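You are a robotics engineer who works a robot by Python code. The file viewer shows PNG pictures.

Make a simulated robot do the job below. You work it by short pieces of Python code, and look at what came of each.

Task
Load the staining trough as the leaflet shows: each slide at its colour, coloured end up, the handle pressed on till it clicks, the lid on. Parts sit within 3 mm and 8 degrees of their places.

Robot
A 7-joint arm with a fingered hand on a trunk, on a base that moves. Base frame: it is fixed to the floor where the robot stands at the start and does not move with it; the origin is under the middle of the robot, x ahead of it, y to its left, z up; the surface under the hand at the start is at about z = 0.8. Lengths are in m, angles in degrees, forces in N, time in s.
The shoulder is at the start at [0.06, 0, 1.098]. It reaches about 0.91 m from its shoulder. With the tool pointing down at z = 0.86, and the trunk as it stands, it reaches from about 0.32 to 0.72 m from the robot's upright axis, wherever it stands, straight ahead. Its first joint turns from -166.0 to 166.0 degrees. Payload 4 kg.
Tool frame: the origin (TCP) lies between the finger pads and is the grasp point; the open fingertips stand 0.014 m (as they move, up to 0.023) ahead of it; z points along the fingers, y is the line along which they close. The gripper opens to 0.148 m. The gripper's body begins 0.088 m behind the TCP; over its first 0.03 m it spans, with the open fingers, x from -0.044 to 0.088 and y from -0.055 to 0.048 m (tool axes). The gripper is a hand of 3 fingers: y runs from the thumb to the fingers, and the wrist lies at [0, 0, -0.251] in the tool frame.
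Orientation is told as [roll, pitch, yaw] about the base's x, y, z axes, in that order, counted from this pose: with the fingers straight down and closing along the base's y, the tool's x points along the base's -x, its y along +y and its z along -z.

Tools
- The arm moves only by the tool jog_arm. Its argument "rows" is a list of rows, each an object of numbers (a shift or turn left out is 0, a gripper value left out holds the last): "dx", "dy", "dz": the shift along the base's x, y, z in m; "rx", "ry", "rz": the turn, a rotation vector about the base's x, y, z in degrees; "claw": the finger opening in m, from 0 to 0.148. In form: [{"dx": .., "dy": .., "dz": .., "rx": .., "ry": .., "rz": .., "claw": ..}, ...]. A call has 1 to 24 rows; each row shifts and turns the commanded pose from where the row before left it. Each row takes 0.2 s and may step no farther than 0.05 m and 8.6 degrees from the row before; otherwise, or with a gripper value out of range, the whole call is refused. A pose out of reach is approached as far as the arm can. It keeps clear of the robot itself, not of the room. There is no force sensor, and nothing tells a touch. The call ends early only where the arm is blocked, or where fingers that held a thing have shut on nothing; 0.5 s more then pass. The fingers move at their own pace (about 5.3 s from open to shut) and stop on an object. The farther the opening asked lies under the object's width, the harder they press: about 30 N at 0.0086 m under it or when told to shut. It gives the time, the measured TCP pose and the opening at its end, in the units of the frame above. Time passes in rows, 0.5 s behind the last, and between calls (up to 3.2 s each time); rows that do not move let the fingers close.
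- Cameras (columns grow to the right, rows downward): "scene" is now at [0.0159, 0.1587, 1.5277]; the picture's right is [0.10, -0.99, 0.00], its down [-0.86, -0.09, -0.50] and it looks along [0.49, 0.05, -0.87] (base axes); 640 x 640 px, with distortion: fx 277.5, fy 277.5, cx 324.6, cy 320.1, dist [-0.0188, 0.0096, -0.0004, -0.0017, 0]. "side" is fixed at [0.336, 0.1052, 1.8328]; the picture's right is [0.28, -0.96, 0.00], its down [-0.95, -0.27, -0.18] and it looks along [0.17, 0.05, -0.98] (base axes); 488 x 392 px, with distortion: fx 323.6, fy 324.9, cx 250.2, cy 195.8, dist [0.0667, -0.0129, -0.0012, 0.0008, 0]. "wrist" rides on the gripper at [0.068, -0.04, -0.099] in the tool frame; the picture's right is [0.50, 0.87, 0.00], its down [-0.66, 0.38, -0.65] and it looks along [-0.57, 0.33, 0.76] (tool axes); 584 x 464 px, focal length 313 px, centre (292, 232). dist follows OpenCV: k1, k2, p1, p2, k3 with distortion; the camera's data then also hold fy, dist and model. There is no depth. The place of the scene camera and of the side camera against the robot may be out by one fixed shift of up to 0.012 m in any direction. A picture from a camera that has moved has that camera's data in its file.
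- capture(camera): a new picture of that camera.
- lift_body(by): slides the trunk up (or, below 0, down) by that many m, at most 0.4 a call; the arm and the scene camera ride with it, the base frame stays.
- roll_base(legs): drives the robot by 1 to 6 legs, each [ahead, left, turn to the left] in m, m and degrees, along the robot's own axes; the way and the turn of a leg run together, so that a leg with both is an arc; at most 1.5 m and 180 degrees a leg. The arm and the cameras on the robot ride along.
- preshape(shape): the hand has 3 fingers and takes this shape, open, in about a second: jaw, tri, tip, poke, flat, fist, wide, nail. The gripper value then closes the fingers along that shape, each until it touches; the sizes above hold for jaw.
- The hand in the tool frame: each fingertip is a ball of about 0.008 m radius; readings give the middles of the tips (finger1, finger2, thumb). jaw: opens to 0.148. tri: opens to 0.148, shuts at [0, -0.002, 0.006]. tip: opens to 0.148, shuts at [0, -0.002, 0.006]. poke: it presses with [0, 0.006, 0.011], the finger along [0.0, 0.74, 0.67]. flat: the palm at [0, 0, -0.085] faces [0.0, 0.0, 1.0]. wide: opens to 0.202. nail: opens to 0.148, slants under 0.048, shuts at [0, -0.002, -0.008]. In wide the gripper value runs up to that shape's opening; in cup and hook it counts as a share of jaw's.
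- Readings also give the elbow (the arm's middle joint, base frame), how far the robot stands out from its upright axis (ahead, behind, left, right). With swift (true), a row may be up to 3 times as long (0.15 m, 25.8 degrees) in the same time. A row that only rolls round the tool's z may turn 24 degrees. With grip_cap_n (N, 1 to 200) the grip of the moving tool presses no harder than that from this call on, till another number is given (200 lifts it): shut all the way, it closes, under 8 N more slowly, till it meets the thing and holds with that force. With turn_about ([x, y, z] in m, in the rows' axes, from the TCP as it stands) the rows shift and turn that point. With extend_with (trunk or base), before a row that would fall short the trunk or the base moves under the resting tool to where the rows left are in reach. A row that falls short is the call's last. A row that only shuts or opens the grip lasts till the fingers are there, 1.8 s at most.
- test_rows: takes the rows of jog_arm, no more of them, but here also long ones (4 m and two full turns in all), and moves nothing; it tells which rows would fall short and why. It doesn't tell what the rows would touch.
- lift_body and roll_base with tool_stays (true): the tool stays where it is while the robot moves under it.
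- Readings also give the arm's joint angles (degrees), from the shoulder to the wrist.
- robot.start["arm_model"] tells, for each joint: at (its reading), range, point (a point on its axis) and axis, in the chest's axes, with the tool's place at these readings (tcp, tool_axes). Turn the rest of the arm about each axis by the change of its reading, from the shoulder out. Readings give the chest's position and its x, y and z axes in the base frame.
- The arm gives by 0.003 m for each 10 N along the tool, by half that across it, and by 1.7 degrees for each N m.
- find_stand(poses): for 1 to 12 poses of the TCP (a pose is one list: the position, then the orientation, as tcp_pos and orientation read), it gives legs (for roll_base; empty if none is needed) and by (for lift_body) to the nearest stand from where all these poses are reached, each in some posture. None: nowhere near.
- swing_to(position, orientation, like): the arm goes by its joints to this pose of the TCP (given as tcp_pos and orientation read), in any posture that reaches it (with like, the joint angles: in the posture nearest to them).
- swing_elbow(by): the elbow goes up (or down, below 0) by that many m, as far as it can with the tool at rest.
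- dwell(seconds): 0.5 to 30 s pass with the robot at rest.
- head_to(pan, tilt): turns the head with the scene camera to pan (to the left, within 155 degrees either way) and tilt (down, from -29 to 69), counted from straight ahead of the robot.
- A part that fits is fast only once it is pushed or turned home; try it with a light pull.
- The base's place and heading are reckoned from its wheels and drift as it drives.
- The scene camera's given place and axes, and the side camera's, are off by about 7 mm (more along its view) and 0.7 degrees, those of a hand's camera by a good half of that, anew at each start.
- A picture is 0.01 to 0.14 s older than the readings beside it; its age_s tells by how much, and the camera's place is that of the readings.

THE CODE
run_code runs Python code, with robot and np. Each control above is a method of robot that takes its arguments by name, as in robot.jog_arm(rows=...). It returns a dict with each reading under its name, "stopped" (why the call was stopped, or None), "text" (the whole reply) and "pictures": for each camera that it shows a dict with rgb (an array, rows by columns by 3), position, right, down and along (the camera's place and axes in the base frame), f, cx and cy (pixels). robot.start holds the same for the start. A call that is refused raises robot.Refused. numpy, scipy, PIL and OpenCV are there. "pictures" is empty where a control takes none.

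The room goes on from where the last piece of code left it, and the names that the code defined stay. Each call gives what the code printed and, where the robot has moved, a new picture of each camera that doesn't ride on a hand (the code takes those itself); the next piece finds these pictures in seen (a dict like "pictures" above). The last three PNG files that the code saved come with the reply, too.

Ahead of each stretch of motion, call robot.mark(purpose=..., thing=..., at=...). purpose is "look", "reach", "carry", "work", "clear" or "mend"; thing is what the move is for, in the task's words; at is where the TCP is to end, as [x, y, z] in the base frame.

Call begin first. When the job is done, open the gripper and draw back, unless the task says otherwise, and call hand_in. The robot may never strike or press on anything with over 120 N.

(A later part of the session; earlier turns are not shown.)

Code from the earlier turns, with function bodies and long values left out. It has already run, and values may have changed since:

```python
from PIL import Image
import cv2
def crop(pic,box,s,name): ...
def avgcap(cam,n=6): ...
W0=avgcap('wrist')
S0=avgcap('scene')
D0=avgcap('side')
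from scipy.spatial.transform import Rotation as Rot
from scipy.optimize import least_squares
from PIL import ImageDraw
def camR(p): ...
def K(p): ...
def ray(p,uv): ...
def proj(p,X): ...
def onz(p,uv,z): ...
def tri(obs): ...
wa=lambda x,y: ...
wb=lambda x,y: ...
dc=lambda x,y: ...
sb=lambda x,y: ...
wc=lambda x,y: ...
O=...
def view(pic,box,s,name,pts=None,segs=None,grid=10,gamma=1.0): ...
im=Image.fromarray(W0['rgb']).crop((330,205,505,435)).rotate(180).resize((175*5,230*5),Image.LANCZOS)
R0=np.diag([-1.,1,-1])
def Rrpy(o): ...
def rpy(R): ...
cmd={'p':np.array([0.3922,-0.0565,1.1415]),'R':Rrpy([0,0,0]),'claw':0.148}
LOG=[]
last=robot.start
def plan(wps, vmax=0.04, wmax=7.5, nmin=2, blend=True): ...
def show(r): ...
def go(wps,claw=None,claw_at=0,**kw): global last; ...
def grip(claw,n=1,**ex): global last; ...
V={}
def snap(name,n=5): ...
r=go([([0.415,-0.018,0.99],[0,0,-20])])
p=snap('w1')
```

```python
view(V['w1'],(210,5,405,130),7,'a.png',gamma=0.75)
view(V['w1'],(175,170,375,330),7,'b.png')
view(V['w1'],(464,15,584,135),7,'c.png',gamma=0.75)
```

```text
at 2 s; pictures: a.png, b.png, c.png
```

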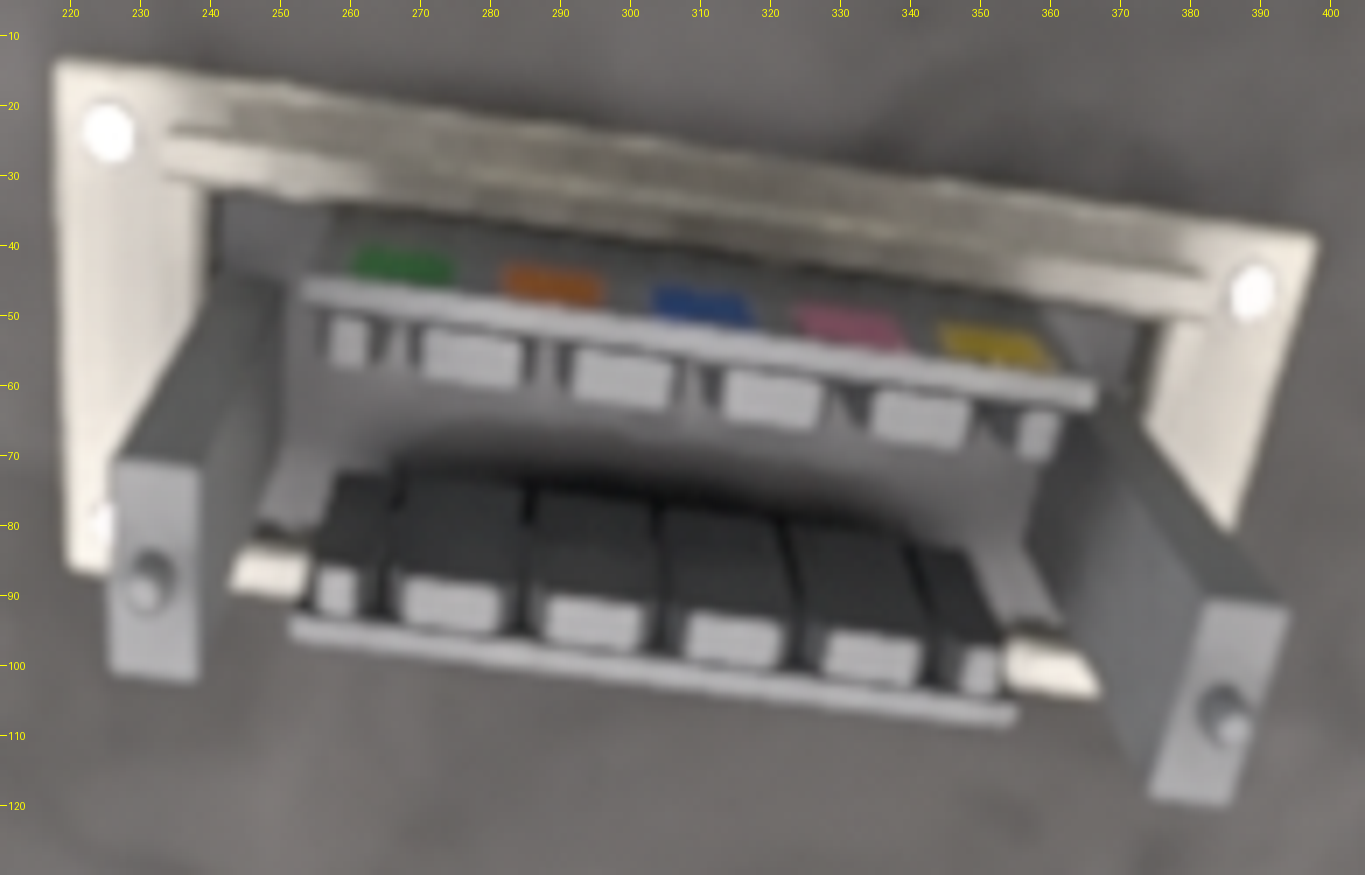

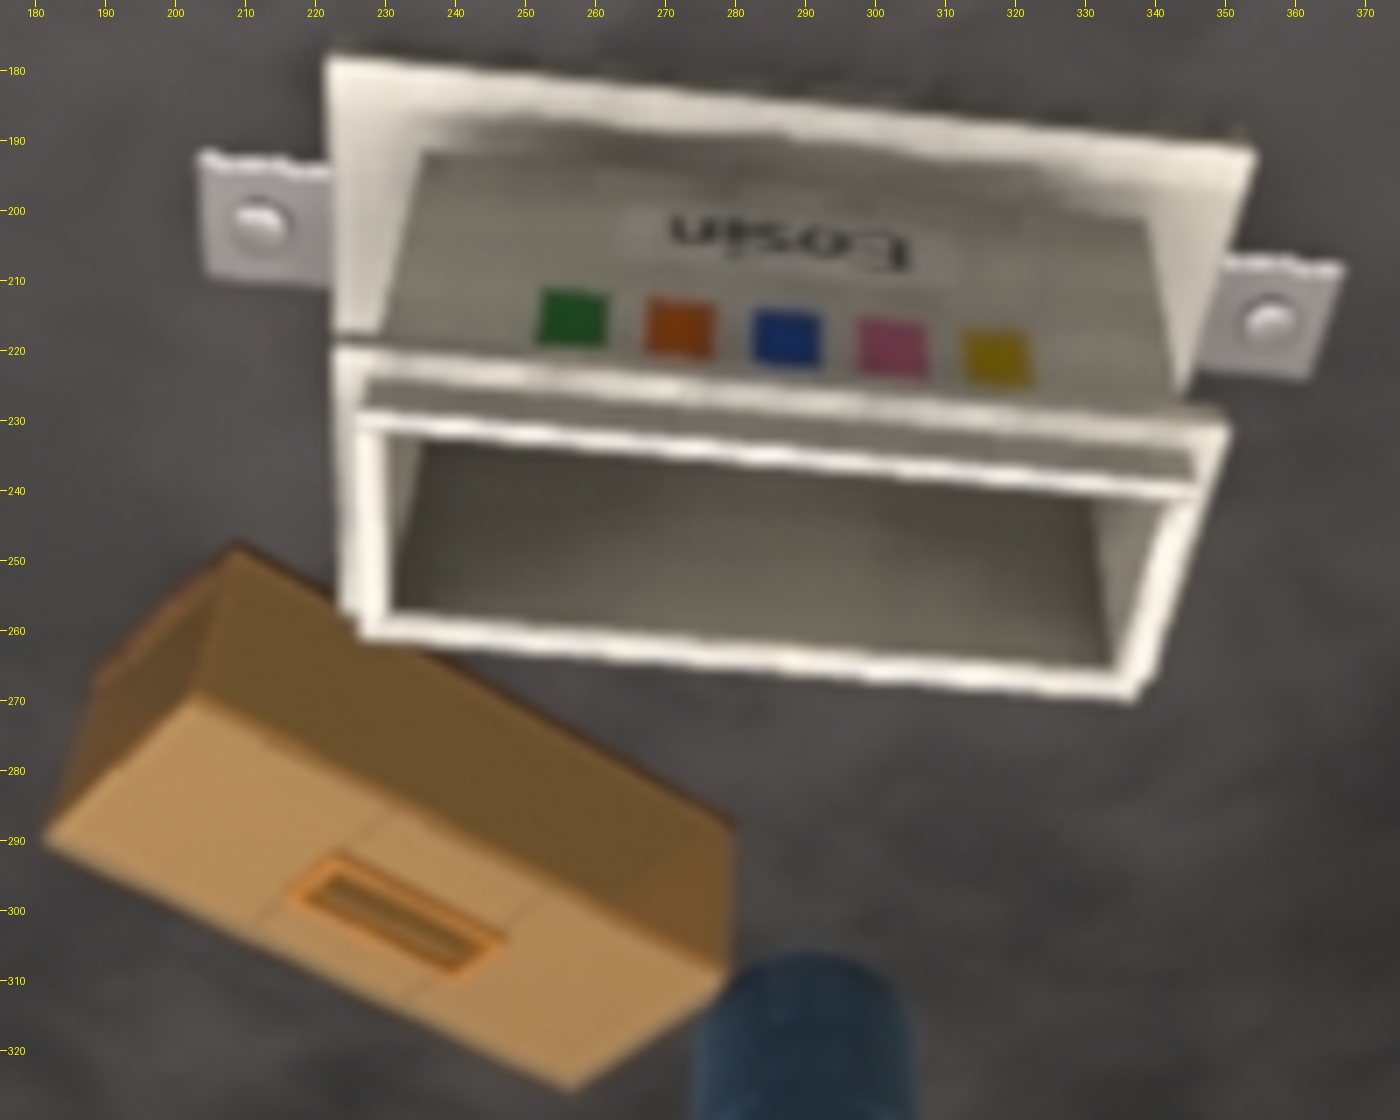

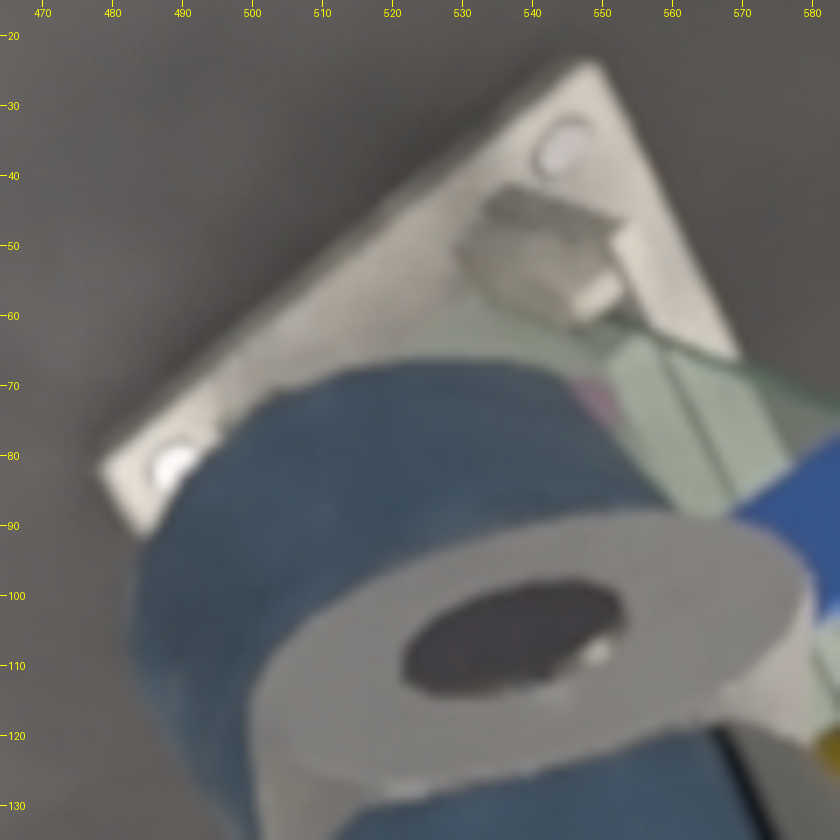

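```python
# nominal mount
a_=np.radians(30); 
rt=np.array([0.5,0.866,0]); al=np.array([-0.5668,0.3273,0.7561]); al/=np.linalg.norm(al); rt-=al*(al@rt); rt/=np.linalg.norm(rt); Rm0=np.stack([rt,np.cross(al,rt),al],1); tm0=np.array([0.0684,-0.0395,-0.0993])
PAR={}; PRI={}
def par(n,v,s=None,reset=False):
    if n not in PAR or reset: PAR[n]=np.atleast_1d(np.array(v,float)).copy()
    if s is not None: PRI[n]=(np.atleast_1d(np.array(v,float)).copy(),np.array(s,float))
def rv(v): return cv2.Rodrigues(np.radians(np.asarray(v,float)))[0]
def Rz(a): c,s=np.cos(np.radians(a)),np.sin(np.radians(a)); return np.array([[c,-s,0],[s,c,0],[0,0,1.]])
par('mount',np.zeros(6),[.003,.003,.003,.4,.4,.4])
V['S0']=S0; V['D0']=D0
par('S0',np.zeros(6),[.01,.01,.01,.8,.8,.8]); par('D0',np.zeros(6),[.01,.01,.01,.8,.8,.8])
def addview(n):
    p=V[n]; Rt=camR(p)@Rm0.T; pt=p['position']-Rt@tm0; p['tool']=(pt,Rt)
    par(n,np.zeros(6),[.0005,.0005,.0005,.08,.08,.08]); print(n,'tool from cam',pt,rpy(Rt).round(2),'minus cmd mm',((pt-p['cmd'][0])*1e3).round(2))
def toolpose(n,Q=PAR):
    pt,Rt=V[n]['tool']; e=Q[n]; return pt+e[:3],rv(e[3:])@Rt
def campose(n,Q=PAR):
    p=V[n]
    if 'tool' in p:
        pt,Rt=toolpose(n,Q); m=Q['mount']; return pt+Rt@(tm0+m[:3]),Rt@Rm0@rv(m[3:])
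    e=Q[p.get('err',n)]; 
    if 'R' not in p: p['R']=camR(p)
    return p['position']+e[:3],p['R']@rv(e[3:])
def cam(n,Q=PAR):
    p=dict(V[n]); o,R=campose(n,Q); p['position']=o; p['right'],p['down'],p['along']=R.T; return p
def pj(n,X,cp):
    p=V[n]; Xc=(np.atleast_2d(X)-cp[0])@cp[1]
    if 'dist' in p: return cv2.projectPoints(Xc,np.zeros(3),np.zeros(3),K(p),np.array(p['dist'],float))[0][:,0]
    return Xc[:,:2]/Xc[:,2:]*p['f']+[p['cx'],p['cy']]
addview('w0'); addview('w1')
# models: name -> function(Q) -> dict of points
par('tr',[0.556,0.0,3]); par('tr_base',[.033,.075,.803]); par('tr_rim',[.024,.06,.02,.056,.86]); par('tr_col',[.016,.84]); par('tr_scr',[.085,.802])
SG={'nr':(-1,-1),'nl':(-1,1),'fr':(1,-1),'fl':(1,1)}
def m_tr(Q):
    d={}; b=Q['tr_base']; r=Q['tr_rim']
    for k,(a,c) in SG.items():
        d['b'+k]=[a*b[0],c*b[1],b[2]]; d['o'+k]=[a*r[0],c*r[1],r[4]]; d['i'+k]=[a*r[2],c*r[3],r[4]]; d['w'+k]=[a*r[0],c*r[1],b[2]]
    for i in range(5): d['c%d'%i]=[-r[0]-.0002,(i-2)*Q['tr_col'][0],Q['tr_col'][1]]
    d['sr']=[0,-Q['tr_scr'][0],Q['tr_scr'][1]]; d['sl']=[0,Q['tr_scr'][0],Q['tr_scr'][1]]
    t=Q['tr']; return d,np.array([t[0],t[1],0]),Rz(t[2])
par('rk_post',[.011,.046,.054]); par('rk_pin',[.004]); par('rk_wall',[.016,.018,.043,-.035]); par('rk_teeth',[.012,.016,-.035])
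def rack_local(Q):
    d={}; p=Q['rk_post']; w=Q['rk_wall']; t=Q['rk_teeth']
    for k,(a,c) in SG.items():
        d['pi'+k]=[a*p[0],c*p[1],0]; d['po'+k]=[a*p[0],c*p[2],0]; d['wi'+k]=[a*w[0],c*w[2],w[3]]; d['wo'+k]=[a*w[1],c*w[2],w[3]]
    d['pinr']=[0,-(p[1]+p[2])/2,Q['rk_pin'][0]]; d['pinl']=[0,(p[1]+p[2])/2,Q['rk_pin'][0]]
    for i in range(4): d['tn%d'%i]=[-t[0],(i-1.5)*t[1],t[2]]; d['tf%d'%i]=[t[0],(i-1.5)*t[1],t[2]]
    return d
par('rk0',[.404,-.007,.875,3])
def m_rk0(Q): t=Q['rk0']; return rack_local(Q),t[:3],Rz(t[3])
def plate(n):
    def f(Q):
        t=Q[n]; b=Q[n+'_d']; d={}
        for k,(a,c) in SG.items(): d[k]=[a*b[0],c*b[1],b[2]]; d['s'+k]=[a*b[3],c*b[4],b[5]]
        return d,np.array([t[0],t[1],0]),Rz(t[2])
    return f
par('tray',[.404,-.007,3]); par('tray_d',[.027,.072,.803,.021,.066,.804],[.01]*6)
par('hold',[.41,.23,-33]); par('hold_d',[.028,.08,.803,.022,.074,.804],[.01]*6)
par('lid0',[.705,-.06,-33]); par('lid_d',[.025,.062,.838,.8],[.02]*4)
def m_lid0(Q):
    t=Q['lid0']; b=Q['lid_d']; d={}
    for k,(a,c) in SG.items(): d[k]=[a*b[0],c*b[1],b[2]]; d['b'+k]=[a*b[0],c*b[1],b[3]]
    return d,np.array([t[0],t[1],0]),Rz(t[2])
TIPS=np.array([[.071,.041,.006],[-.071,.041,.006],[0,-.082,.006]])
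def m_hand0(Q): pt,Rt=toolpose('w0',Q); return dict(f1=TIPS[0],f2=TIPS[1],th=TIPS[2]),pt,Rt
MOD={'tr':m_tr,'rk0':m_rk0,'tray':plate('tray'),'hold':plate('hold'),'lid0':m_lid0,'hand0':m_hand0}
OBS={}
def obs(v,m,box,s,sig=0.4,**pts):
    o=OBS.setdefault((v,m),{})
    for k,q in pts.items(): o[k]=(box[0]+q[0]/s,box[1]+q[1]/s,q[2] if len(q)>2 else sig)
B=(210,5)
obs('w1','tray',B,7,nr=(55,62),nl=(1317,238),fr=(68,571),snr=(108,133),snl=(1253,293))
obs('w1','rk0',B,7,0.3,ponr=(111,459),pinr_=(200,467),pifr=(199,684),pofr=(109,675),pinl_=(1204,600),ponl=(1291,610),pofl=(1231,806),pifl=(1148,797),PINr=(146,594),PINl=(1233,727),
    wonr=(303,278),winr=(302,298),wonl=(1099,384),winl=(1094,408),wifr=(291,616),wofr=(289,638),wifl=(1019,707),wofl=(1014,728),
    tn0=(473,358),tn1=(623,377),tn2=(772,398),tn3=(921,419),tf0=(452,604),tf1=(594,622),tf2=(734,640),tf3=(872,658))
def rack_local(Q):
    d={}; p=Q['rk_post']; w=Q['rk_wall']; t=Q['rk_teeth']
    for k,(a,c) in SG.items():
        d['pi'+k+('_' if k[0]=='n' else '')]=[a*p[0],c*p[1],0]; d['po'+k]=[a*p[0],c*p[2],0]; d['wi'+k]=[a*w[0],c*w[2],w[3]]; d['wo'+k]=[a*w[1],c*w[2],w[3]]
    d['PINr']=[0,-(p[1]+p[2])/2,Q['rk_pin'][0]]; d['PINl']=[0,(p[1]+p[2])/2,Q['rk_pin'][0]]
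    for i in range(4): d['tn%d'%i]=[-t[0],(i-1.5)*t[1],t[2]]; d['tf%d'%i]=[t[0],(i-1.5)*t[1],t[2]]
    return d
B=(200,10)
obs('w0','rk0',B,5,ponr=(429,251),pinr_=(462,267),pifr=(420,353),pofr=(388,338),pinl_=(821,469),ponl=(847,484),pofl=(797,557),pifl=(771,543),tn0=(550,261),tn1=(608,294),tn2=(664,326),tn3=(717,356),tf0=(502,358),tf1=(559,389),tf2=(614,419),tf3=(666,449))
obs('w0','tray',B,5,nr=(395,52),fr=(303,270),nl=(882,345),snr=(404,93),snl=(849,357),sfr=(334,264))
obs('w0','tr',B,5,c0=(279,750),c1=(329,772),c2=(377,793),c3=(425,814),c4=(471,834),bnr=(180,585),bfr=(98,783),bnl=(608,788),sr=(100,663),sl=(582,877),ofr=(125,875),ofl=(490,1025))
B=(175,170)
obs('w1','tr',B,7,0.3,bnr=(326,58),bnl=(1257,150),sr=(260,225),sl=(1271,323),c0=(573,319),c1=(681,329),c2=(787,338),c3=(893,348),c4=(997,358),onr=(356,410),ofr=(359,638),ofl=(1136,703),onl=(1205,484,1),inr=(385,431),ifr=(389,614),ifl=(1118,670),inl=(1170,498),wnr=(424,150),wnl=(1146,218))
obs('w1','lid0',B,7,0.5,fr=(43,838),fl=(570,1093),nl=(726,985),nr=(195,698),bnr=(236,540),bnl=(738,825))
obs('w0','lid0',(0,0),2,0.7,fr=(342,408),fl=(435,504),nl=(480,485))
obs('w1','hold',(464,15),7,0.5,nr=(595,58),fr=(97,468),snr=(562,150),sfr=(176,466))
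obs('w0','hold',(390,90),7,0.5,fr=(150,215),nr=(442,83),fl=(315,805),sfr=(190,233),snr=(416,127),sfl=(339,774))
B=(130,135)
obs('D0','tray',B,6,0.5,fl=(845,597),fr=(1105,660),nr=(1085,760),nl=(822,693))
obs('D0','tr',B,6,0.5,bfl=(910,308),bnl=(883,432),sl=(877,367),sr=(1172,440),ofr=(1168,362),ofl=(938,308))
obs('D0','rk0',B,6,0.6,PINr=(1083,697),PINl=(887,648))
obs('D0','hold',B,6,0.5,fr=(691,617),nr=(611,688),fl=(489,384),nl=(411,454))
obs('D0','lid0',B,6,0.5,fr=(1304,236),fl=(1146,68),nl=(1077,130),nr=(1232,298))
B=(210,230)
obs('S0','tray',B,6,0.6,fl=(922,547),nl=(925,645),nr=(1216,651))
obs('S0','tr',B,6,0.5,bfl=(915,290),bnl=(917,400),bnr=(1187,406),sl=(893,347),sr=(1198,359),ofr=(1182,240),ofl=(950,235),c0=(1126,338),c1=(1096,337),c2=(1066,336),c3=(1036,335),c4=(1006,334))
obs('S0','rk0',B,6,0.7,PINr=(1210,514),PINl=(997,506))
obs('S0','hold',B,6,0.6,fr=(772,592),nr=(703,673),nl=(443,495))
obs('S0','lid0',B,6,0.5,fr=(1264,152),fl=(1076,53),nl=(1030,103),nr=(1218,208))
obs('S0','hand0',(405,160),7,0.8,f1=(185,880),f2=(132,483),th=(620,700))
EXTRA={}
def resid(Q,keys=None,detail=False):
    cps={};ms={};out=[]
    for (v,m),o in OBS.items():
        if keys is not None and (v,m) not in keys: continue
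        if v not in cps: cps[v]=campose(v,Q)
        if m not in ms: ms[m]=MOD[m](Q)
        d,t,R=ms[m]; X=np.array([d[k] for k in o])@R.T+t; u=np.array(list(o.values()))
        e=pj(v,X,cps[v])-u[:,:2]; out.append((e/u[:,2:]).ravel())
        if detail: 
            i=np.argmax(np.linalg.norm(e,axis=1)); print(v,m,'rms',np.sqrt((e**2).mean()).round(2),'mean',e.mean(0).round(2),'worst',list(o)[i],e[i].round(2))
    if keys is None:
        for f in EXTRA.values(): out.append(f(Q))
    return np.concatenate(out)
def solve(names=None,keys=None,pr=()):
    names=list(PAR) if names is None else names
    idx=np.cumsum([0]+[len(PAR[n]) for n in names])
    def un(x):
        Q=dict(PAR)
        for i,n in enumerate(names): Q[n]=x[idx[i]:idx[i+1]]
        return Q
    def f(x):
        Q=un(x); return np.concatenate([resid(Q,keys)]+[(Q[n]-PRI[n][0])/PRI[n][1] for n in names if n in PRI])
    r=least_squares(f,np.concatenate([PAR[n] for n in names]),x_scale='jac',loss='soft_l1',f_scale=2.0,max_nfev=30)
    PAR.update(un(r.x.copy())); J=r.jac; sc=1/np.maximum(np.linalg.norm(J,axis=0),1e-9); sd=np.sqrt(np.diag(np.linalg.pinv((J*sc).T@(J*sc))))*sc
    for i,n in enumerate(names):
        if pr=='all' or n in pr: print(n,PAR[n],'+-',sd[idx[i]:idx[i+1]])
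    print('cost',round(r.cost,1),len(r.fun))
solve(pr='all'); _=resid(PAR,detail=True)
```

```text
w0 tool from cam [ 0.3929 -0.0574  1.1426] [-0.01 -0.    0.01] minus cmd mm [ 0.7 -0.9  1.1]
w1 tool from cam [ 0.4148 -0.0179  0.9899] [ -0.01   0.07 -20.  ] minus cmd mm [-0.23  0.15 -0.08]
mount [-0.0038  0.0041  0.     -0.0517 -0.0029  0.1935] +- [0.002  0.0018 0.002  0.1788 0.2097 0.2397]
S0 [-0.0037 -0.0134  0.0068 -0.5015  0.2382  0.3758] +- [0.0034 0.0036 0.0036 0.2839 0.296  0.2995]
D0 [ 0.0011  0.0006  0.007   0.4481 -0.1494 -0.6681] +- [0.0069 0.0069 0.0047 0.3948 0.3809 0.3273]
w0 [-0.0003  0.0001 -0.0002  0.0517  0.0034  0.053 ] +- [0.0005 0.0005 0.0005 0.0755 0.0689 0.0673]
w1 [ 0.0003 -0.0001  0.0001 -0.0501  0.02   -0.055 ] +- [0.0005 0.0005 0.0005 0.075  0.0697 0.0675]
tr [0.5556 0.0011 3.0382] +- [0.002  0.0019 0.3214]
tr_base [0.0358 0.0711 0.8052] +- [0.0003 0.0004 0.0026]
tr_rim [0.0216 0.0573 0.0176 0.0535 0.8677] +- [0.0002 0.0003 0.0003 0.0003 0.0024]
tr_col [0.0152 0.8446] +- [0.0001 0.0025]
tr_scr [0.0833 0.8002] +- [0.0004 0.0026]
rk_post [0.009  0.0445 0.0523] +- [0.0001 0.0003 0.0003]
rk_pin [0.0055] +- [0.0004]
rk_wall [ 0.0149  0.017   0.0398 -0.0401] +- [0.0001 0.0002 0.0003 0.0006]
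rk_teeth [ 0.0118  0.0152 -0.0407] +- [0.0001 0.0001 0.0006]
rk0 [ 0.4039 -0.0067  0.8846  2.9655] +- [0.0018 0.0018 0.0023 0.3087]
tray [ 0.4038 -0.0069  3.0022] +- [0.0018 0.0019 0.317 ]
tray_d [0.0262 0.0708 0.8015 0.0205 0.0648 0.8031] +- [0.0002 0.0004 0.0026 0.0002 0.0004 0.0027]
hold [  0.4115   0.224  -32.2149] +- [0.0024 0.0025 0.3544]
hold_d [0.028  0.0824 0.8072 0.0219 0.076  0.8077] +- [0.0002 0.0006 0.0028 0.0002 0.0006 0.0029]
lid0 [  0.686   -0.0487 -32.7669] +- [0.0026 0.0022 0.4167]
lid_d [0.0251 0.0604 0.8385 0.7996] +- [0.0004 0.0004 0.0028 0.003 ]
cost 67.3 346
w1 tray rms 0.13 mean [-0.07  0.01] worst nr [-0.19 -0.2 ]
w1 rk0 rms 0.19 mean [0.02 0.01] worst pinl_ [ 0.58 -0.23]
w0 rk0 rms 0.29 mean [-0.06 -0.05] worst pinl_ [-0.87  0.03]
w0 tray rms 0.26 mean [0.09 0.05] worst fr [0.3 0.5]
w0 tr rms 0.3 mean [0.04 0.01] worst ofl [-0.6  -0.72]
w1 tr rms 0.33 mean [-0.03 -0.04] worst ofl [-0.07 -1.04]
w1 lid0 rms 0.28 mean [0.11 0.01] worst nl [ 0.78 -0.07]
w0 lid0 rms 0.38 mean [-0.34 -0.06] worst fl [-0.84  0.02]
w1 hold rms 0.19 mean [-0.05  0.04] worst nr [-0.04 -0.3 ]
w0 hold rms 0.2 mean [0.05 0.06] worst sfl [-0.14  0.44]
D0 tray rms 0.15 mean [-0.04  0.03] worst fl [-0.24 -0.18]
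D0 tr rms 0.5 mean [-0.08 -0.14] worst ofl [0.72 0.51]
D0 rk0 rms 0.16 mean [ 0.13 -0.16] worst PINr [ 0.21 -0.14]
D0 hold rms 0.22 mean [0.03 0.17] worst fl [0.38 0.28]
D0 lid0 rms 0.19 mean [0.07 0.03] worst fl [0.16 0.39]
S0 tray rms 0.27 mean [-0.03  0.18] worst nr [-0.12  0.46]
S0 tr rms 0.32 mean [ 0.02 -0.08] worst ofl [1.03 0.16]
S0 rk0 rms 0.26 mean [0.29 0.08] worst PINr [0.51 0.06]
S0 hold rms 0.25 mean [-0.08  0.26] worst nr [-0.2   0.47]
S0 lid0 rms 0.12 mean [-0.02  0.06] worst nl [-0.05  0.22]
S0 hand0 rms 0.34 mean [ 0.08 -0.12] worst f2 [ 0.68 -0.18]
at 2 s; pictures: none, as the robot has not moved
```

```python
def camtool(Q=PAR): m=Q['mount']; return tm0+m[:3],Rm0@rv(m[3:])
def circ(c,r,cp,n=48):
    d=c-cp[0]; D=np.linalg.norm(d); d=d/D; a=np.cross(d,[0,0,1.]); a/=np.linalg.norm(a); b=np.cross(d,a); t=np.linspace(0,2*np.pi,n+1)
    s=r/D; X=cp[0]+np.sqrt(1-s*s)*d+s*(np.outer(np.cos(t),a)+np.outer(np.sin(t),b)); u=pj('w1',X,cp); return [(u[i],u[i+1]) for i in range(n)]
segs=sum([circ(t,.008,camtool()) for t in TIPS],[])
segs+=[(a,b,(255,0,0)) for a,b in sum([circ(t,.008,(tm0,Rm0)) for t in TIPS],[])]
ims=[view(V['w1'],b,5,'t.png',segs=segs,gamma=0.6) for b in [(0,50,110,190),(245,280,335,420),(474,50,584,190)]]
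def hcat(ims,name):
    im=Image.new('RGB',(sum(i.width for i in ims),max(i.height for i in ims))); x=0
    for i in ims: im.paste(i,(x,0)); x+=i.width
    im.save(name)
import os; os.remove('t.png'); hcat(ims,'a.png')
```

```text
at 2 s; pictures: a.png
```

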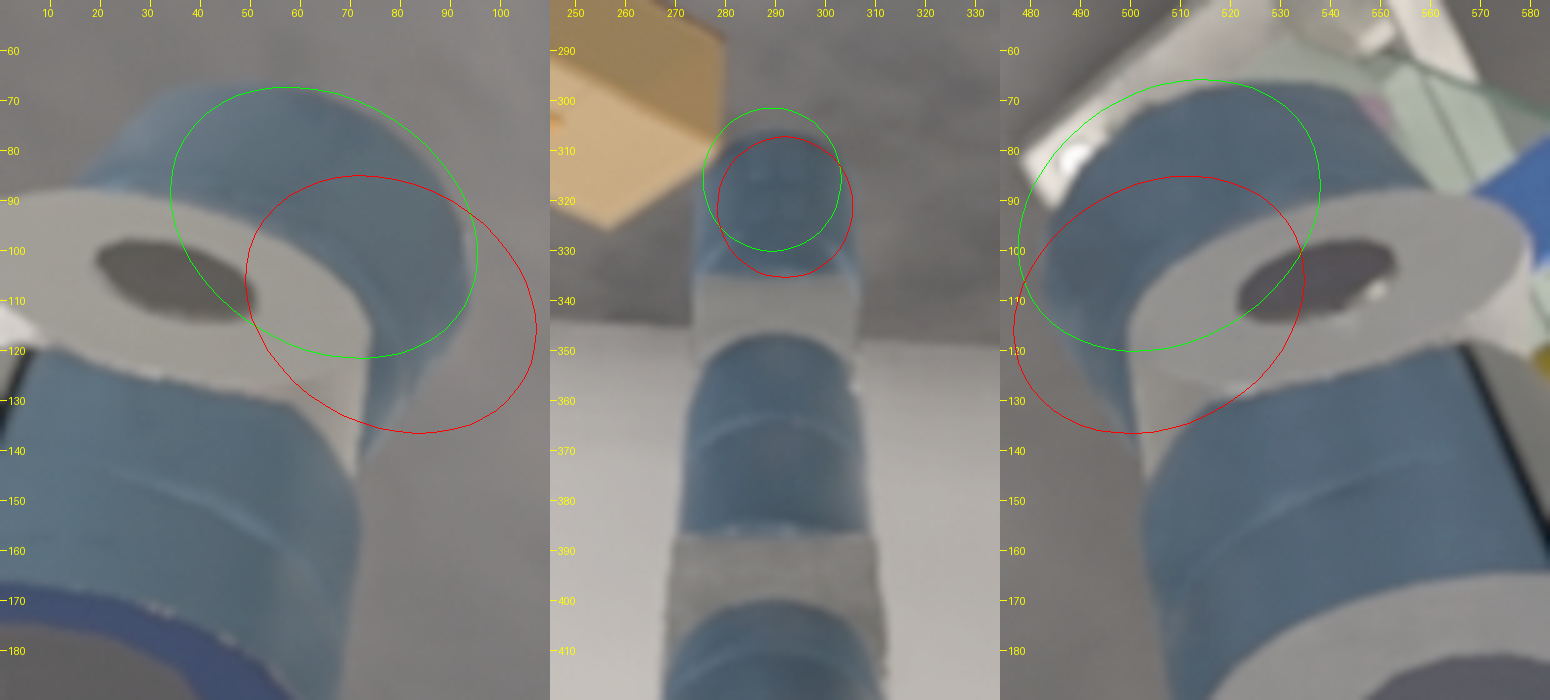

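```python
FA={'f1':30,'f2':150,'th':-90}
def fpt(f,r,w,z): a=np.radians(FA[f]); return np.array([r*np.cos(a)-w*np.sin(a),r*np.sin(a)+w*np.cos(a),z])
par('hub',[.082,.0095,-.006],[.003,.001,.005])
def ex_hub(Q):
    r,w,z=Q['hub']; u=pj('w1',[fpt('th',r,w,z),fpt('f1',r,-w,z),fpt('f2',r-.008,w,z),fpt('f2',r-.008,-w,z)],camtool(Q))
    return np.concatenate([(u[0]-[35.2,106.0])/.7,(u[1]-[537.3,106.2])/.7,[(u[2,0]-273.3)/.4,(u[3,0]-306.9)/.4,(u[2,1]-341)/5]])
EXTRA['hub']=ex_hub
solve(pr=['mount','hub','rk0','tr']); print(ex_hub(PAR))
t=PAR['rk0']; G=t[:3]+Rz(t[3])@[.0348,0,-.001]
robot.mark(purpose='reach',thing='rack',at=list(map(float,G)))
r=go([(G+[0,0,.028],[0,0,t[3]-30])],claw=0.140,vmax=.03)
p=snap('w2'); addview('w2'); view(p,(0,0,584,464),2,'a.png',grid=50)
def mpts(v,m,Q=PAR):
    d,t,R=MOD[m](Q); return dict(zip(d,pj(v,np.array(list(d.values()))@R.T+t,campose(v,Q))))
view(p,(120,0,450,130),4.5,'b.png',gamma=.75,pts=list(mpts('w2','rk0').values()))
view(p,(185,185,395,305),7,'c.png',pts=list(mpts('w2','tr').values()))
```

```text
mount [-0.0023  0.0026  0.001  -0.1061  0.0742  0.1667] +- [0.0013 0.0009 0.002  0.1685 0.1191 0.0808]
tr [0.5541 0.0005 3.0886] +- [0.0017 0.0007 0.1497]
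rk0 [ 0.4024 -0.0074  0.8833  3.0266] +- [0.0015 0.0006 0.0023 0.1261]
hub [ 0.0797  0.0085 -0.016 ] +- [0.0016 0.0002 0.0024]
cost 72.9 356
[ 0.7349  0.8671  0.6736 -1.1113 -0.8354 -0.8137  0.7898]
stopped None t 2.8 tcp [0.4372, -0.0058, 0.9096] [-0.1, 0.1, -26.8] cmd [ 0.4371 -0.0056  0.9103] [  0.     0.   -26.97] open 0.1353 tips [[0.067, 0.0378, 0.0059], [-0.0667, 0.0379, 0.0054], [0.0001, -0.0779, 0.0057]] q [-11.2, 21.9, -13.9, 122.1, 8.4, 37.0, -71.7] chest [0.0006, 0.0001, 1.0981]
w2 cam in cmd tool [ 0.0681 -0.0396 -0.0971] first-last 2.5
w2 tool from cam [ 0.437  -0.0054  0.9079] [ -0.11   0.14 -26.64] minus cmd mm [-0.08  0.17 -2.44]
at 3 s; pictures: scene, side, a.png, b.png, c.png
```

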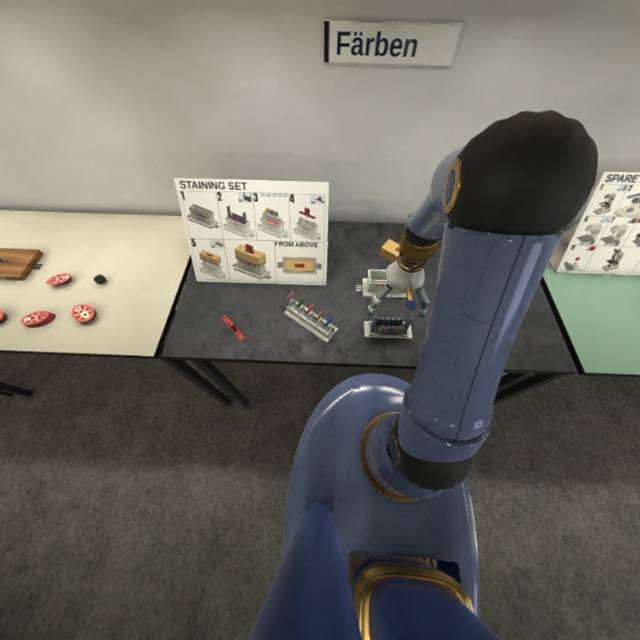

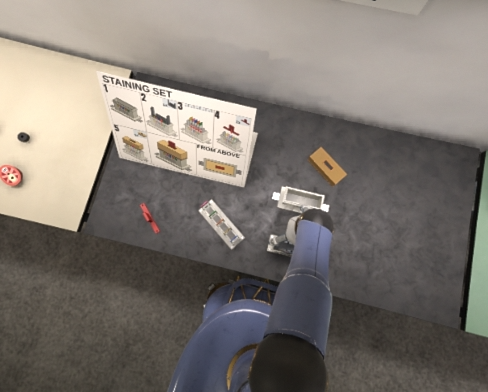

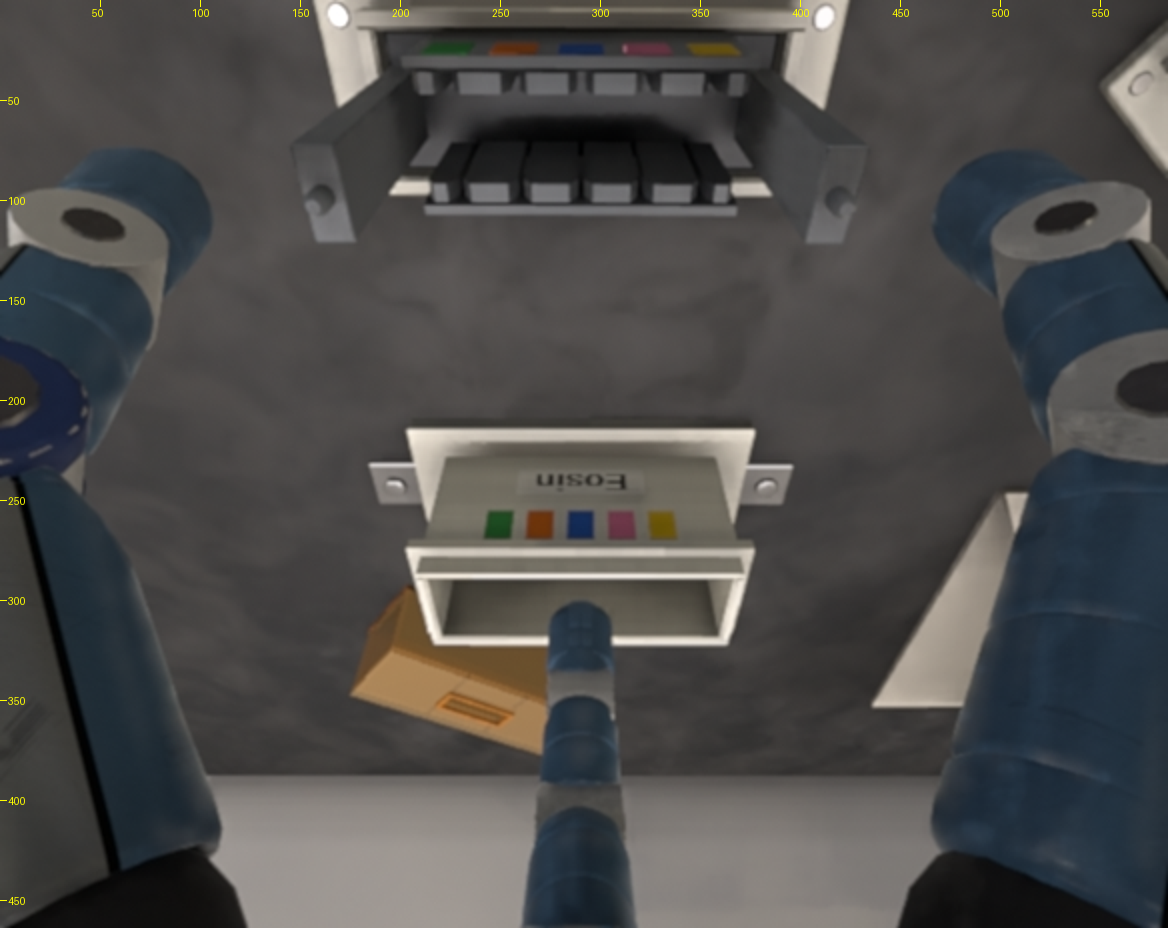

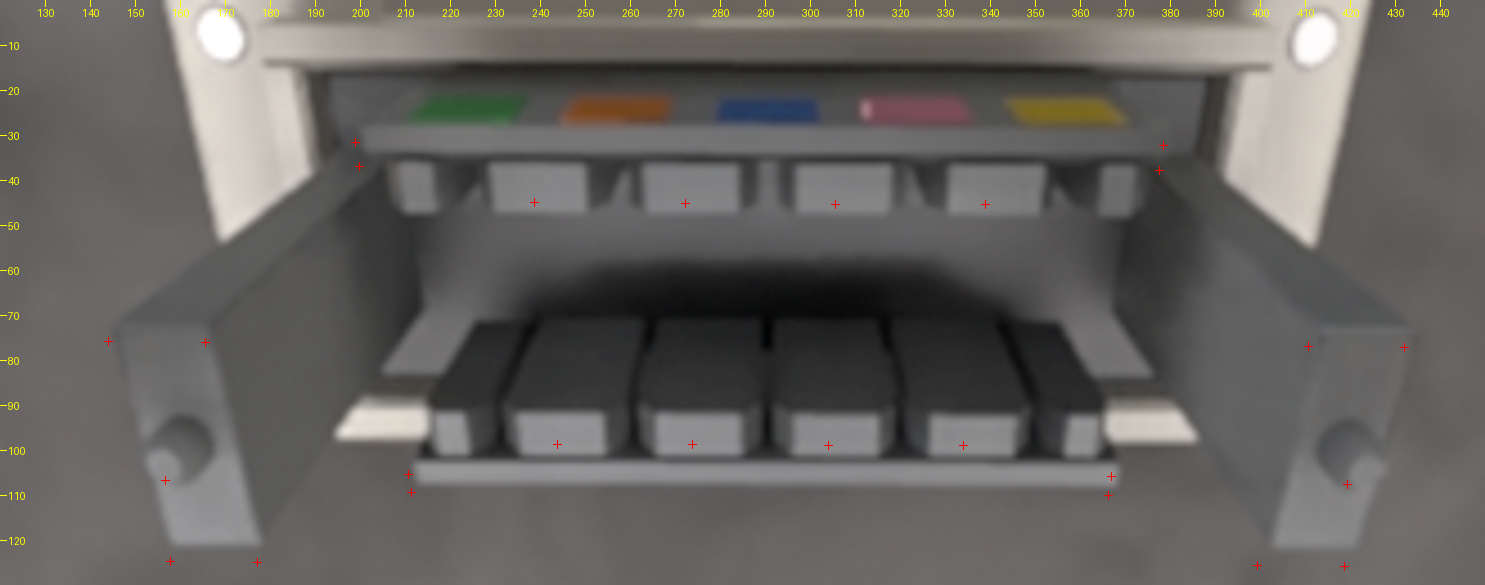

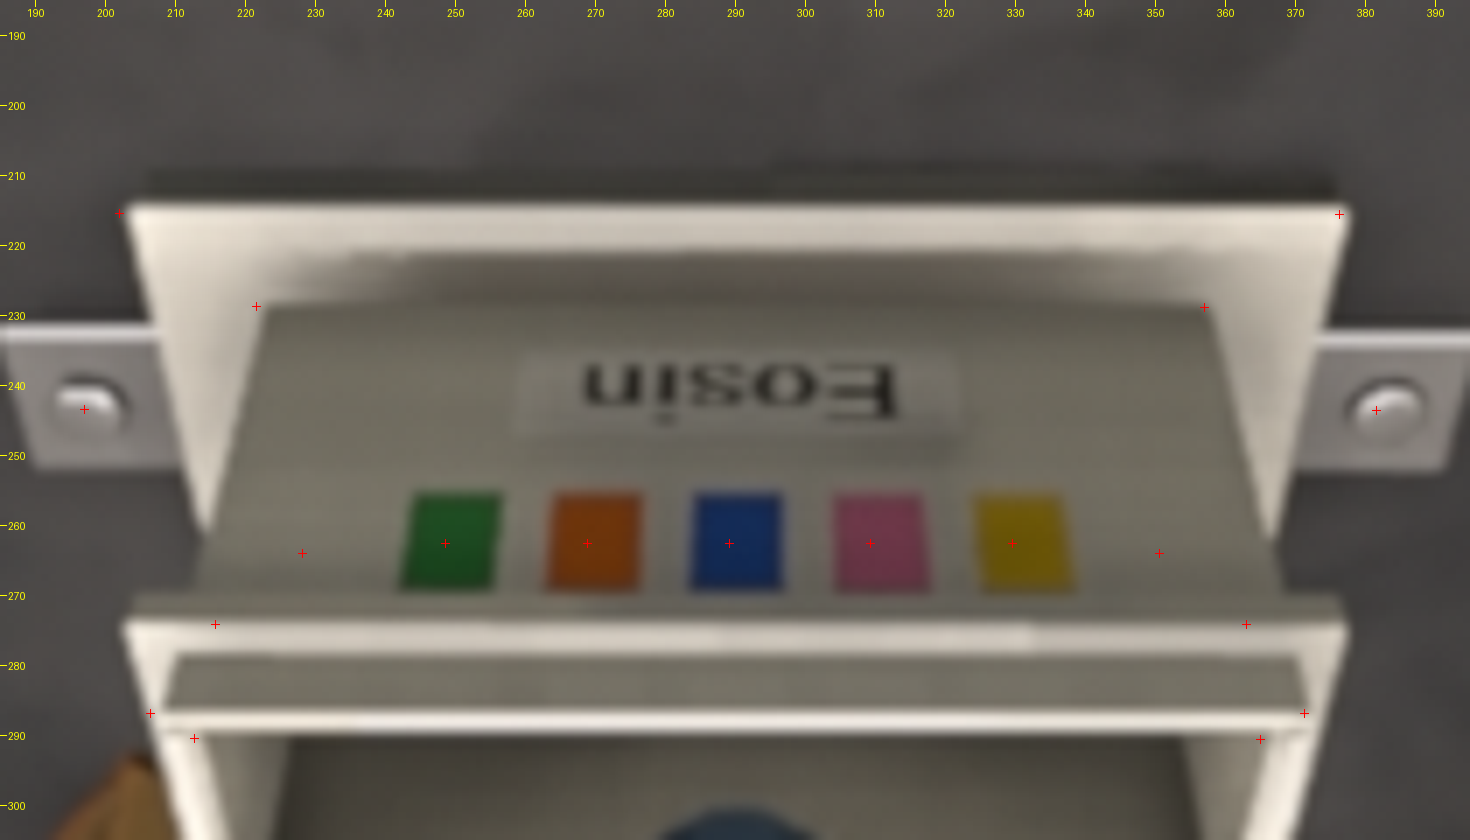

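```python
def addview(n,quiet=False):
    p=V[n]; Rc=camR(p)@Rm0.T; pc=p['position']-Rc@tm0; pk,Rk=p['cmd']; pr=np.array(p['read']['tcp_pos']); Rr=Rrpy(p['read']['orientation'])
    pt=.5*pk+.25*pc+.25*pr; Rt=Rot.from_matrix([Rk,Rc,Rr]).mean().as_matrix(); p['tool']=(pt,Rt)
    par(n,np.zeros(6),[.0006]*3+[.1]*3,reset=True)
    if not quiet: print(n,'cam-cmd',((pc-pk)*1e3).round(1),'read-cmd',((pr-pk)*1e3).round(1),rpy(Rt).round(2))
for n in ['w0','w1','w2']: addview(n)
par('tr_led',[.025,.061,.86])
_m_tr=m_tr
def m_tr2(Q):
    d,t,R=_m_tr(Q); l=Q['tr_led']
    for k,(a,c) in SG.items(): d['l'+k]=[a*l[0],c*l[1],l[2]]; d['lw'+k]=[a*Q['tr_rim'][0],c*Q['tr_rim'][1],l[2]]
    return d,t,R
MOD['tr']=m_tr2
obs('w2','rk0',(120,0),4.5,0.3,ponr=(116,325),pinr_=(208,324),pifr=(262,545),pofr=(171,545),pinl_=(1323,328),ponl=(1413,328),pofl=(1356,548),pifl=(1271,548),PINr=(163,467),PINl=(1368,471),
 wonr=(361,126),winr=(365,152),wifr=(413,461),wofr=(416,483),wifl=(1120,465),wofl=(1116,487),tn0=(540,188),tn1=(692,188),tn2=(844,189),tn3=(996,190),tf0=(562,434),tf1=(698,434),tf2=(836,435),tf3=(973,435))
obs('w2','tray',(120,0),4.5,0.3,snr=(221,34),snl=(1315,39))
obs('w2','tr',(185,185),7,0.3,bnr=(124,204),bnl=(1351,205),wnr=(265,303),wnl=(1211,305),sr=(89,411),sl=(1387,414),c0=(451,542),c1=(594,542),c2=(737,542),c3=(881,543),c4=(1024,543),lnr=(122,621),lnl=(1350,623),lwnr=(177,653),lwnl=(1297,655),onr=(164,711),onl=(1308,713),inr=(203,732),inl=(1270,734))
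obs('w1','tr',(175,170),7,0.4,lnr=(332,345),lnl=(1232,425),lfr=(339,610))
obs('w2','tr',(0,0),2,0.6,ofr=(433,645),ofl=(728,645.5),ifr=(441,636),ifl=(720,637))
obs('w2','lid0',(0,0),2,0.7,fr=(351,695),nr=(394,648),bnr=(408,586))
obs('w2','hold',(0,0),2,0.6,fr=(1101,88),sfr=(1140,83))
solve(pr='all'); _=resid(PAR,keys=[k for k in OBS if k[0]=='w2'],detail=True)
def rel(v,X): pt,Rt=toolpose(v); return Rt.T@(np.array(X)-pt)
pt,Rt=toolpose('w2'); print(pt,rpy(Rt),Rz(-PAR['rk0'][3])@(pt-PAR['rk0'][:3]))
segs=sum([circ(np.array(t),.008,camtool()) for t in last['fingertips']],[])
ims=[view(V['w2'],b,5,'a.png',segs=segs,gamma=0.6) for b in [(0,50,115,190),(250,280,330,420),(460,50,584,190)]]; hcat(ims,'a.png')
```

```text
w0 cam-cmd [ 0.7 -0.9  1.1] read-cmd [-1.3  0.8 -2.1] [-0.    0.03  0.  ]
w1 cam-cmd [-0.2  0.1 -0.1] read-cmd [-1.9  0.8  0.2] [ -0.     0.02 -20.03]
w2 cam-cmd [-0.1  0.2 -2.4] read-cmd [ 0.1 -0.2 -0.7] [ -0.07   0.08 -26.8 ]
mount [-0.0028  0.003   0.0021  0.0415  0.0236  0.1468] +- [0.0012 0.0008 0.002  0.133  0.1006 0.0769]
S0 [-0.0008 -0.0109  0.0044 -0.7927  0.5022  0.3009] +- [0.0029 0.0032 0.003  0.2643 0.2208 0.1871]
D0 [ 0.0007 -0.0017  0.0005  0.3525 -0.2247 -0.61  ] +- [0.0068 0.0068 0.0043 0.3887 0.3757 0.1889]
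w0 [-0.0001  0.0005 -0.      0.1229 -0.0699  0.0236] +- [0.0005 0.0005 0.0005 0.0939 0.0812 0.0691]
w1 [-0.0001  0.0001  0.0005 -0.0378 -0.0036 -0.0714] +- [0.0004 0.0004 0.0004 0.073  0.0746 0.065 ]
tr [0.5508 0.0002 2.9921] +- [0.0016 0.0006 0.1292]
tr_base [0.0355 0.0703 0.8067] +- [0.0003 0.0003 0.0023]
tr_rim [0.021  0.0562 0.0173 0.0528 0.8686] +- [0.0002 0.0002 0.0002 0.0002 0.0021]
tr_col [0.0151 0.8459] +- [0.0001 0.0022]
tr_scr [0.0822 0.8027] +- [0.0004 0.0023]
rk_post [0.0088 0.0441 0.0516] +- [0.0001 0.0002 0.0002]
rk_pin [0.0066] +- [0.0002]
rk_wall [ 0.0147  0.0169  0.0394 -0.0395] +- [0.0001 0.0001 0.0002 0.0004]
rk_teeth [ 0.0117  0.0151 -0.04  ] +- [0.0001 0.0001 0.0004]
rk0 [ 0.401  -0.0074  0.885   2.9445] +- [0.0014 0.0005 0.0021 0.1164]
tray [ 0.401  -0.0075  2.974 ] +- [0.0015 0.0005 0.1299]
tray_d [0.026  0.0701 0.8026 0.0205 0.0642 0.8042] +- [0.0002 0.0003 0.0024 0.0002 0.0003 0.0023]
hold [  0.4089   0.2223 -32.2716] +- [0.0016 0.0013 0.2144]
hold_d [0.028  0.0819 0.8059 0.0218 0.0756 0.8069] +- [0.0002 0.0005 0.0026 0.0002 0.0006 0.0025]
lid0 [  0.6812  -0.0489 -32.7807] +- [0.0021 0.0008 0.2935]
lid_d [0.025  0.0598 0.8384 0.8001] +- [0.0003 0.0004 0.0024 0.0025]
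hub [ 0.0793  0.0085 -0.0153] +- [0.0015 0.0002 0.0023]
w2 [ 0.0003 -0.0005 -0.0005 -0.0403  0.1739  0.0502] +- [0.0004 0.0005 0.0005 0.0736 0.0841 0.0659]
tr_led [0.0254 0.0607 0.8611] +- [0.0003 0.0003 0.0021]
cost 133.9 476
w2 rk0 rms 0.25 mean [0.03 0.  ] worst ponl [0.93 0.09]
w2 tray rms 0.19 mean [-0.17  0.18] worst snr [-0.15  0.28]
w2 tr rms 0.38 mean [-0.   -0.06] worst ofl [-0.72 -0.92]
w2 lid0 rms 0.71 mean [-0.4   0.32] worst nr [-1.23  1.14]
w2 hold rms 0.78 mean [0.82 0.45] worst fr [1.39 0.49]
[ 0.4374 -0.0061  0.909 ] [ -0.1837   0.2171 -26.754 ] [ 0.0364 -0.0005  0.024 ]
at 3 s; pictures: a.png
```

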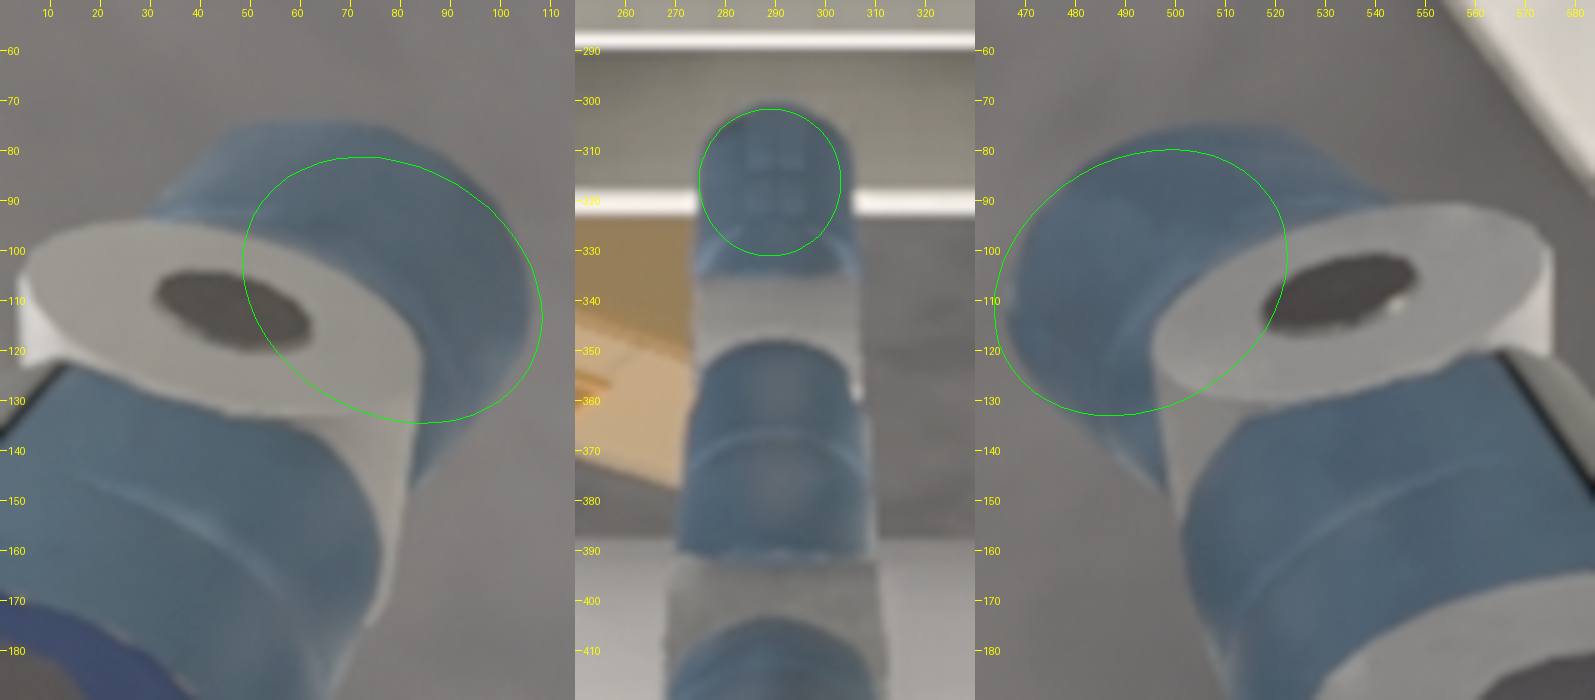

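```python
t=PAR['rk0']; G=t[:3]+Rz(t[3])@[.0350,0.0002,-.0022]
robot.mark(purpose='reach',thing='rack',at=list(map(float,G)))
r=go([(G,[0,0,t[3]-30])],vmax=.015)
r=grip(0.112,n=2,grip_cap_n=12)
p=snap('w3'); addview('w3'); view(p,(0,0,584,464),2,'a.png',grid=50,pts=list(mpts('w3','rk0').values()),gamma=.75)
```

```text
stopped None t 3.7 tcp [0.4335, -0.0048, 0.883] [-0.1, -0.1, -27.2] cmd [ 0.4359 -0.0054  0.8828] [  0.     0.   -27.06] open 0.1371 tips [[0.0669, 0.0382, 0.0065], [-0.0673, 0.0391, 0.006], [0.0009, -0.079, 0.0057]] q [-10.4, 25.1, -12.6, 123.6, 9.9, 32.3, -72.3] chest [0.0007, 0.0002, 1.0981]
stopped None t 5.0 tcp [0.4348, -0.0039, 0.8825] [-0.2, 0.1, -26.9] cmd [ 0.4359 -0.0054  0.8828] [  0.     0.   -27.06] open 0.1 tips [[0.0543, 0.0348, 0.0073], [-0.0391, 0.0214, 0.0073], [0.0004, -0.0665, 0.0059]] q [-10.4, 25.0, -12.7, 123.5, 9.6, 32.6, -72.4] chest [0.0004, -0.0001, 1.0981]
w3 cam in cmd tool [ 0.0696 -0.0389 -0.0993] first-last 5.64
w3 cam-cmd [-1.4  1.3 -0.4] read-cmd [-1.1  1.5 -0.3] [ -0.14   0.1  -26.91]
at 5 s; pictures: scene, side, a.png
```

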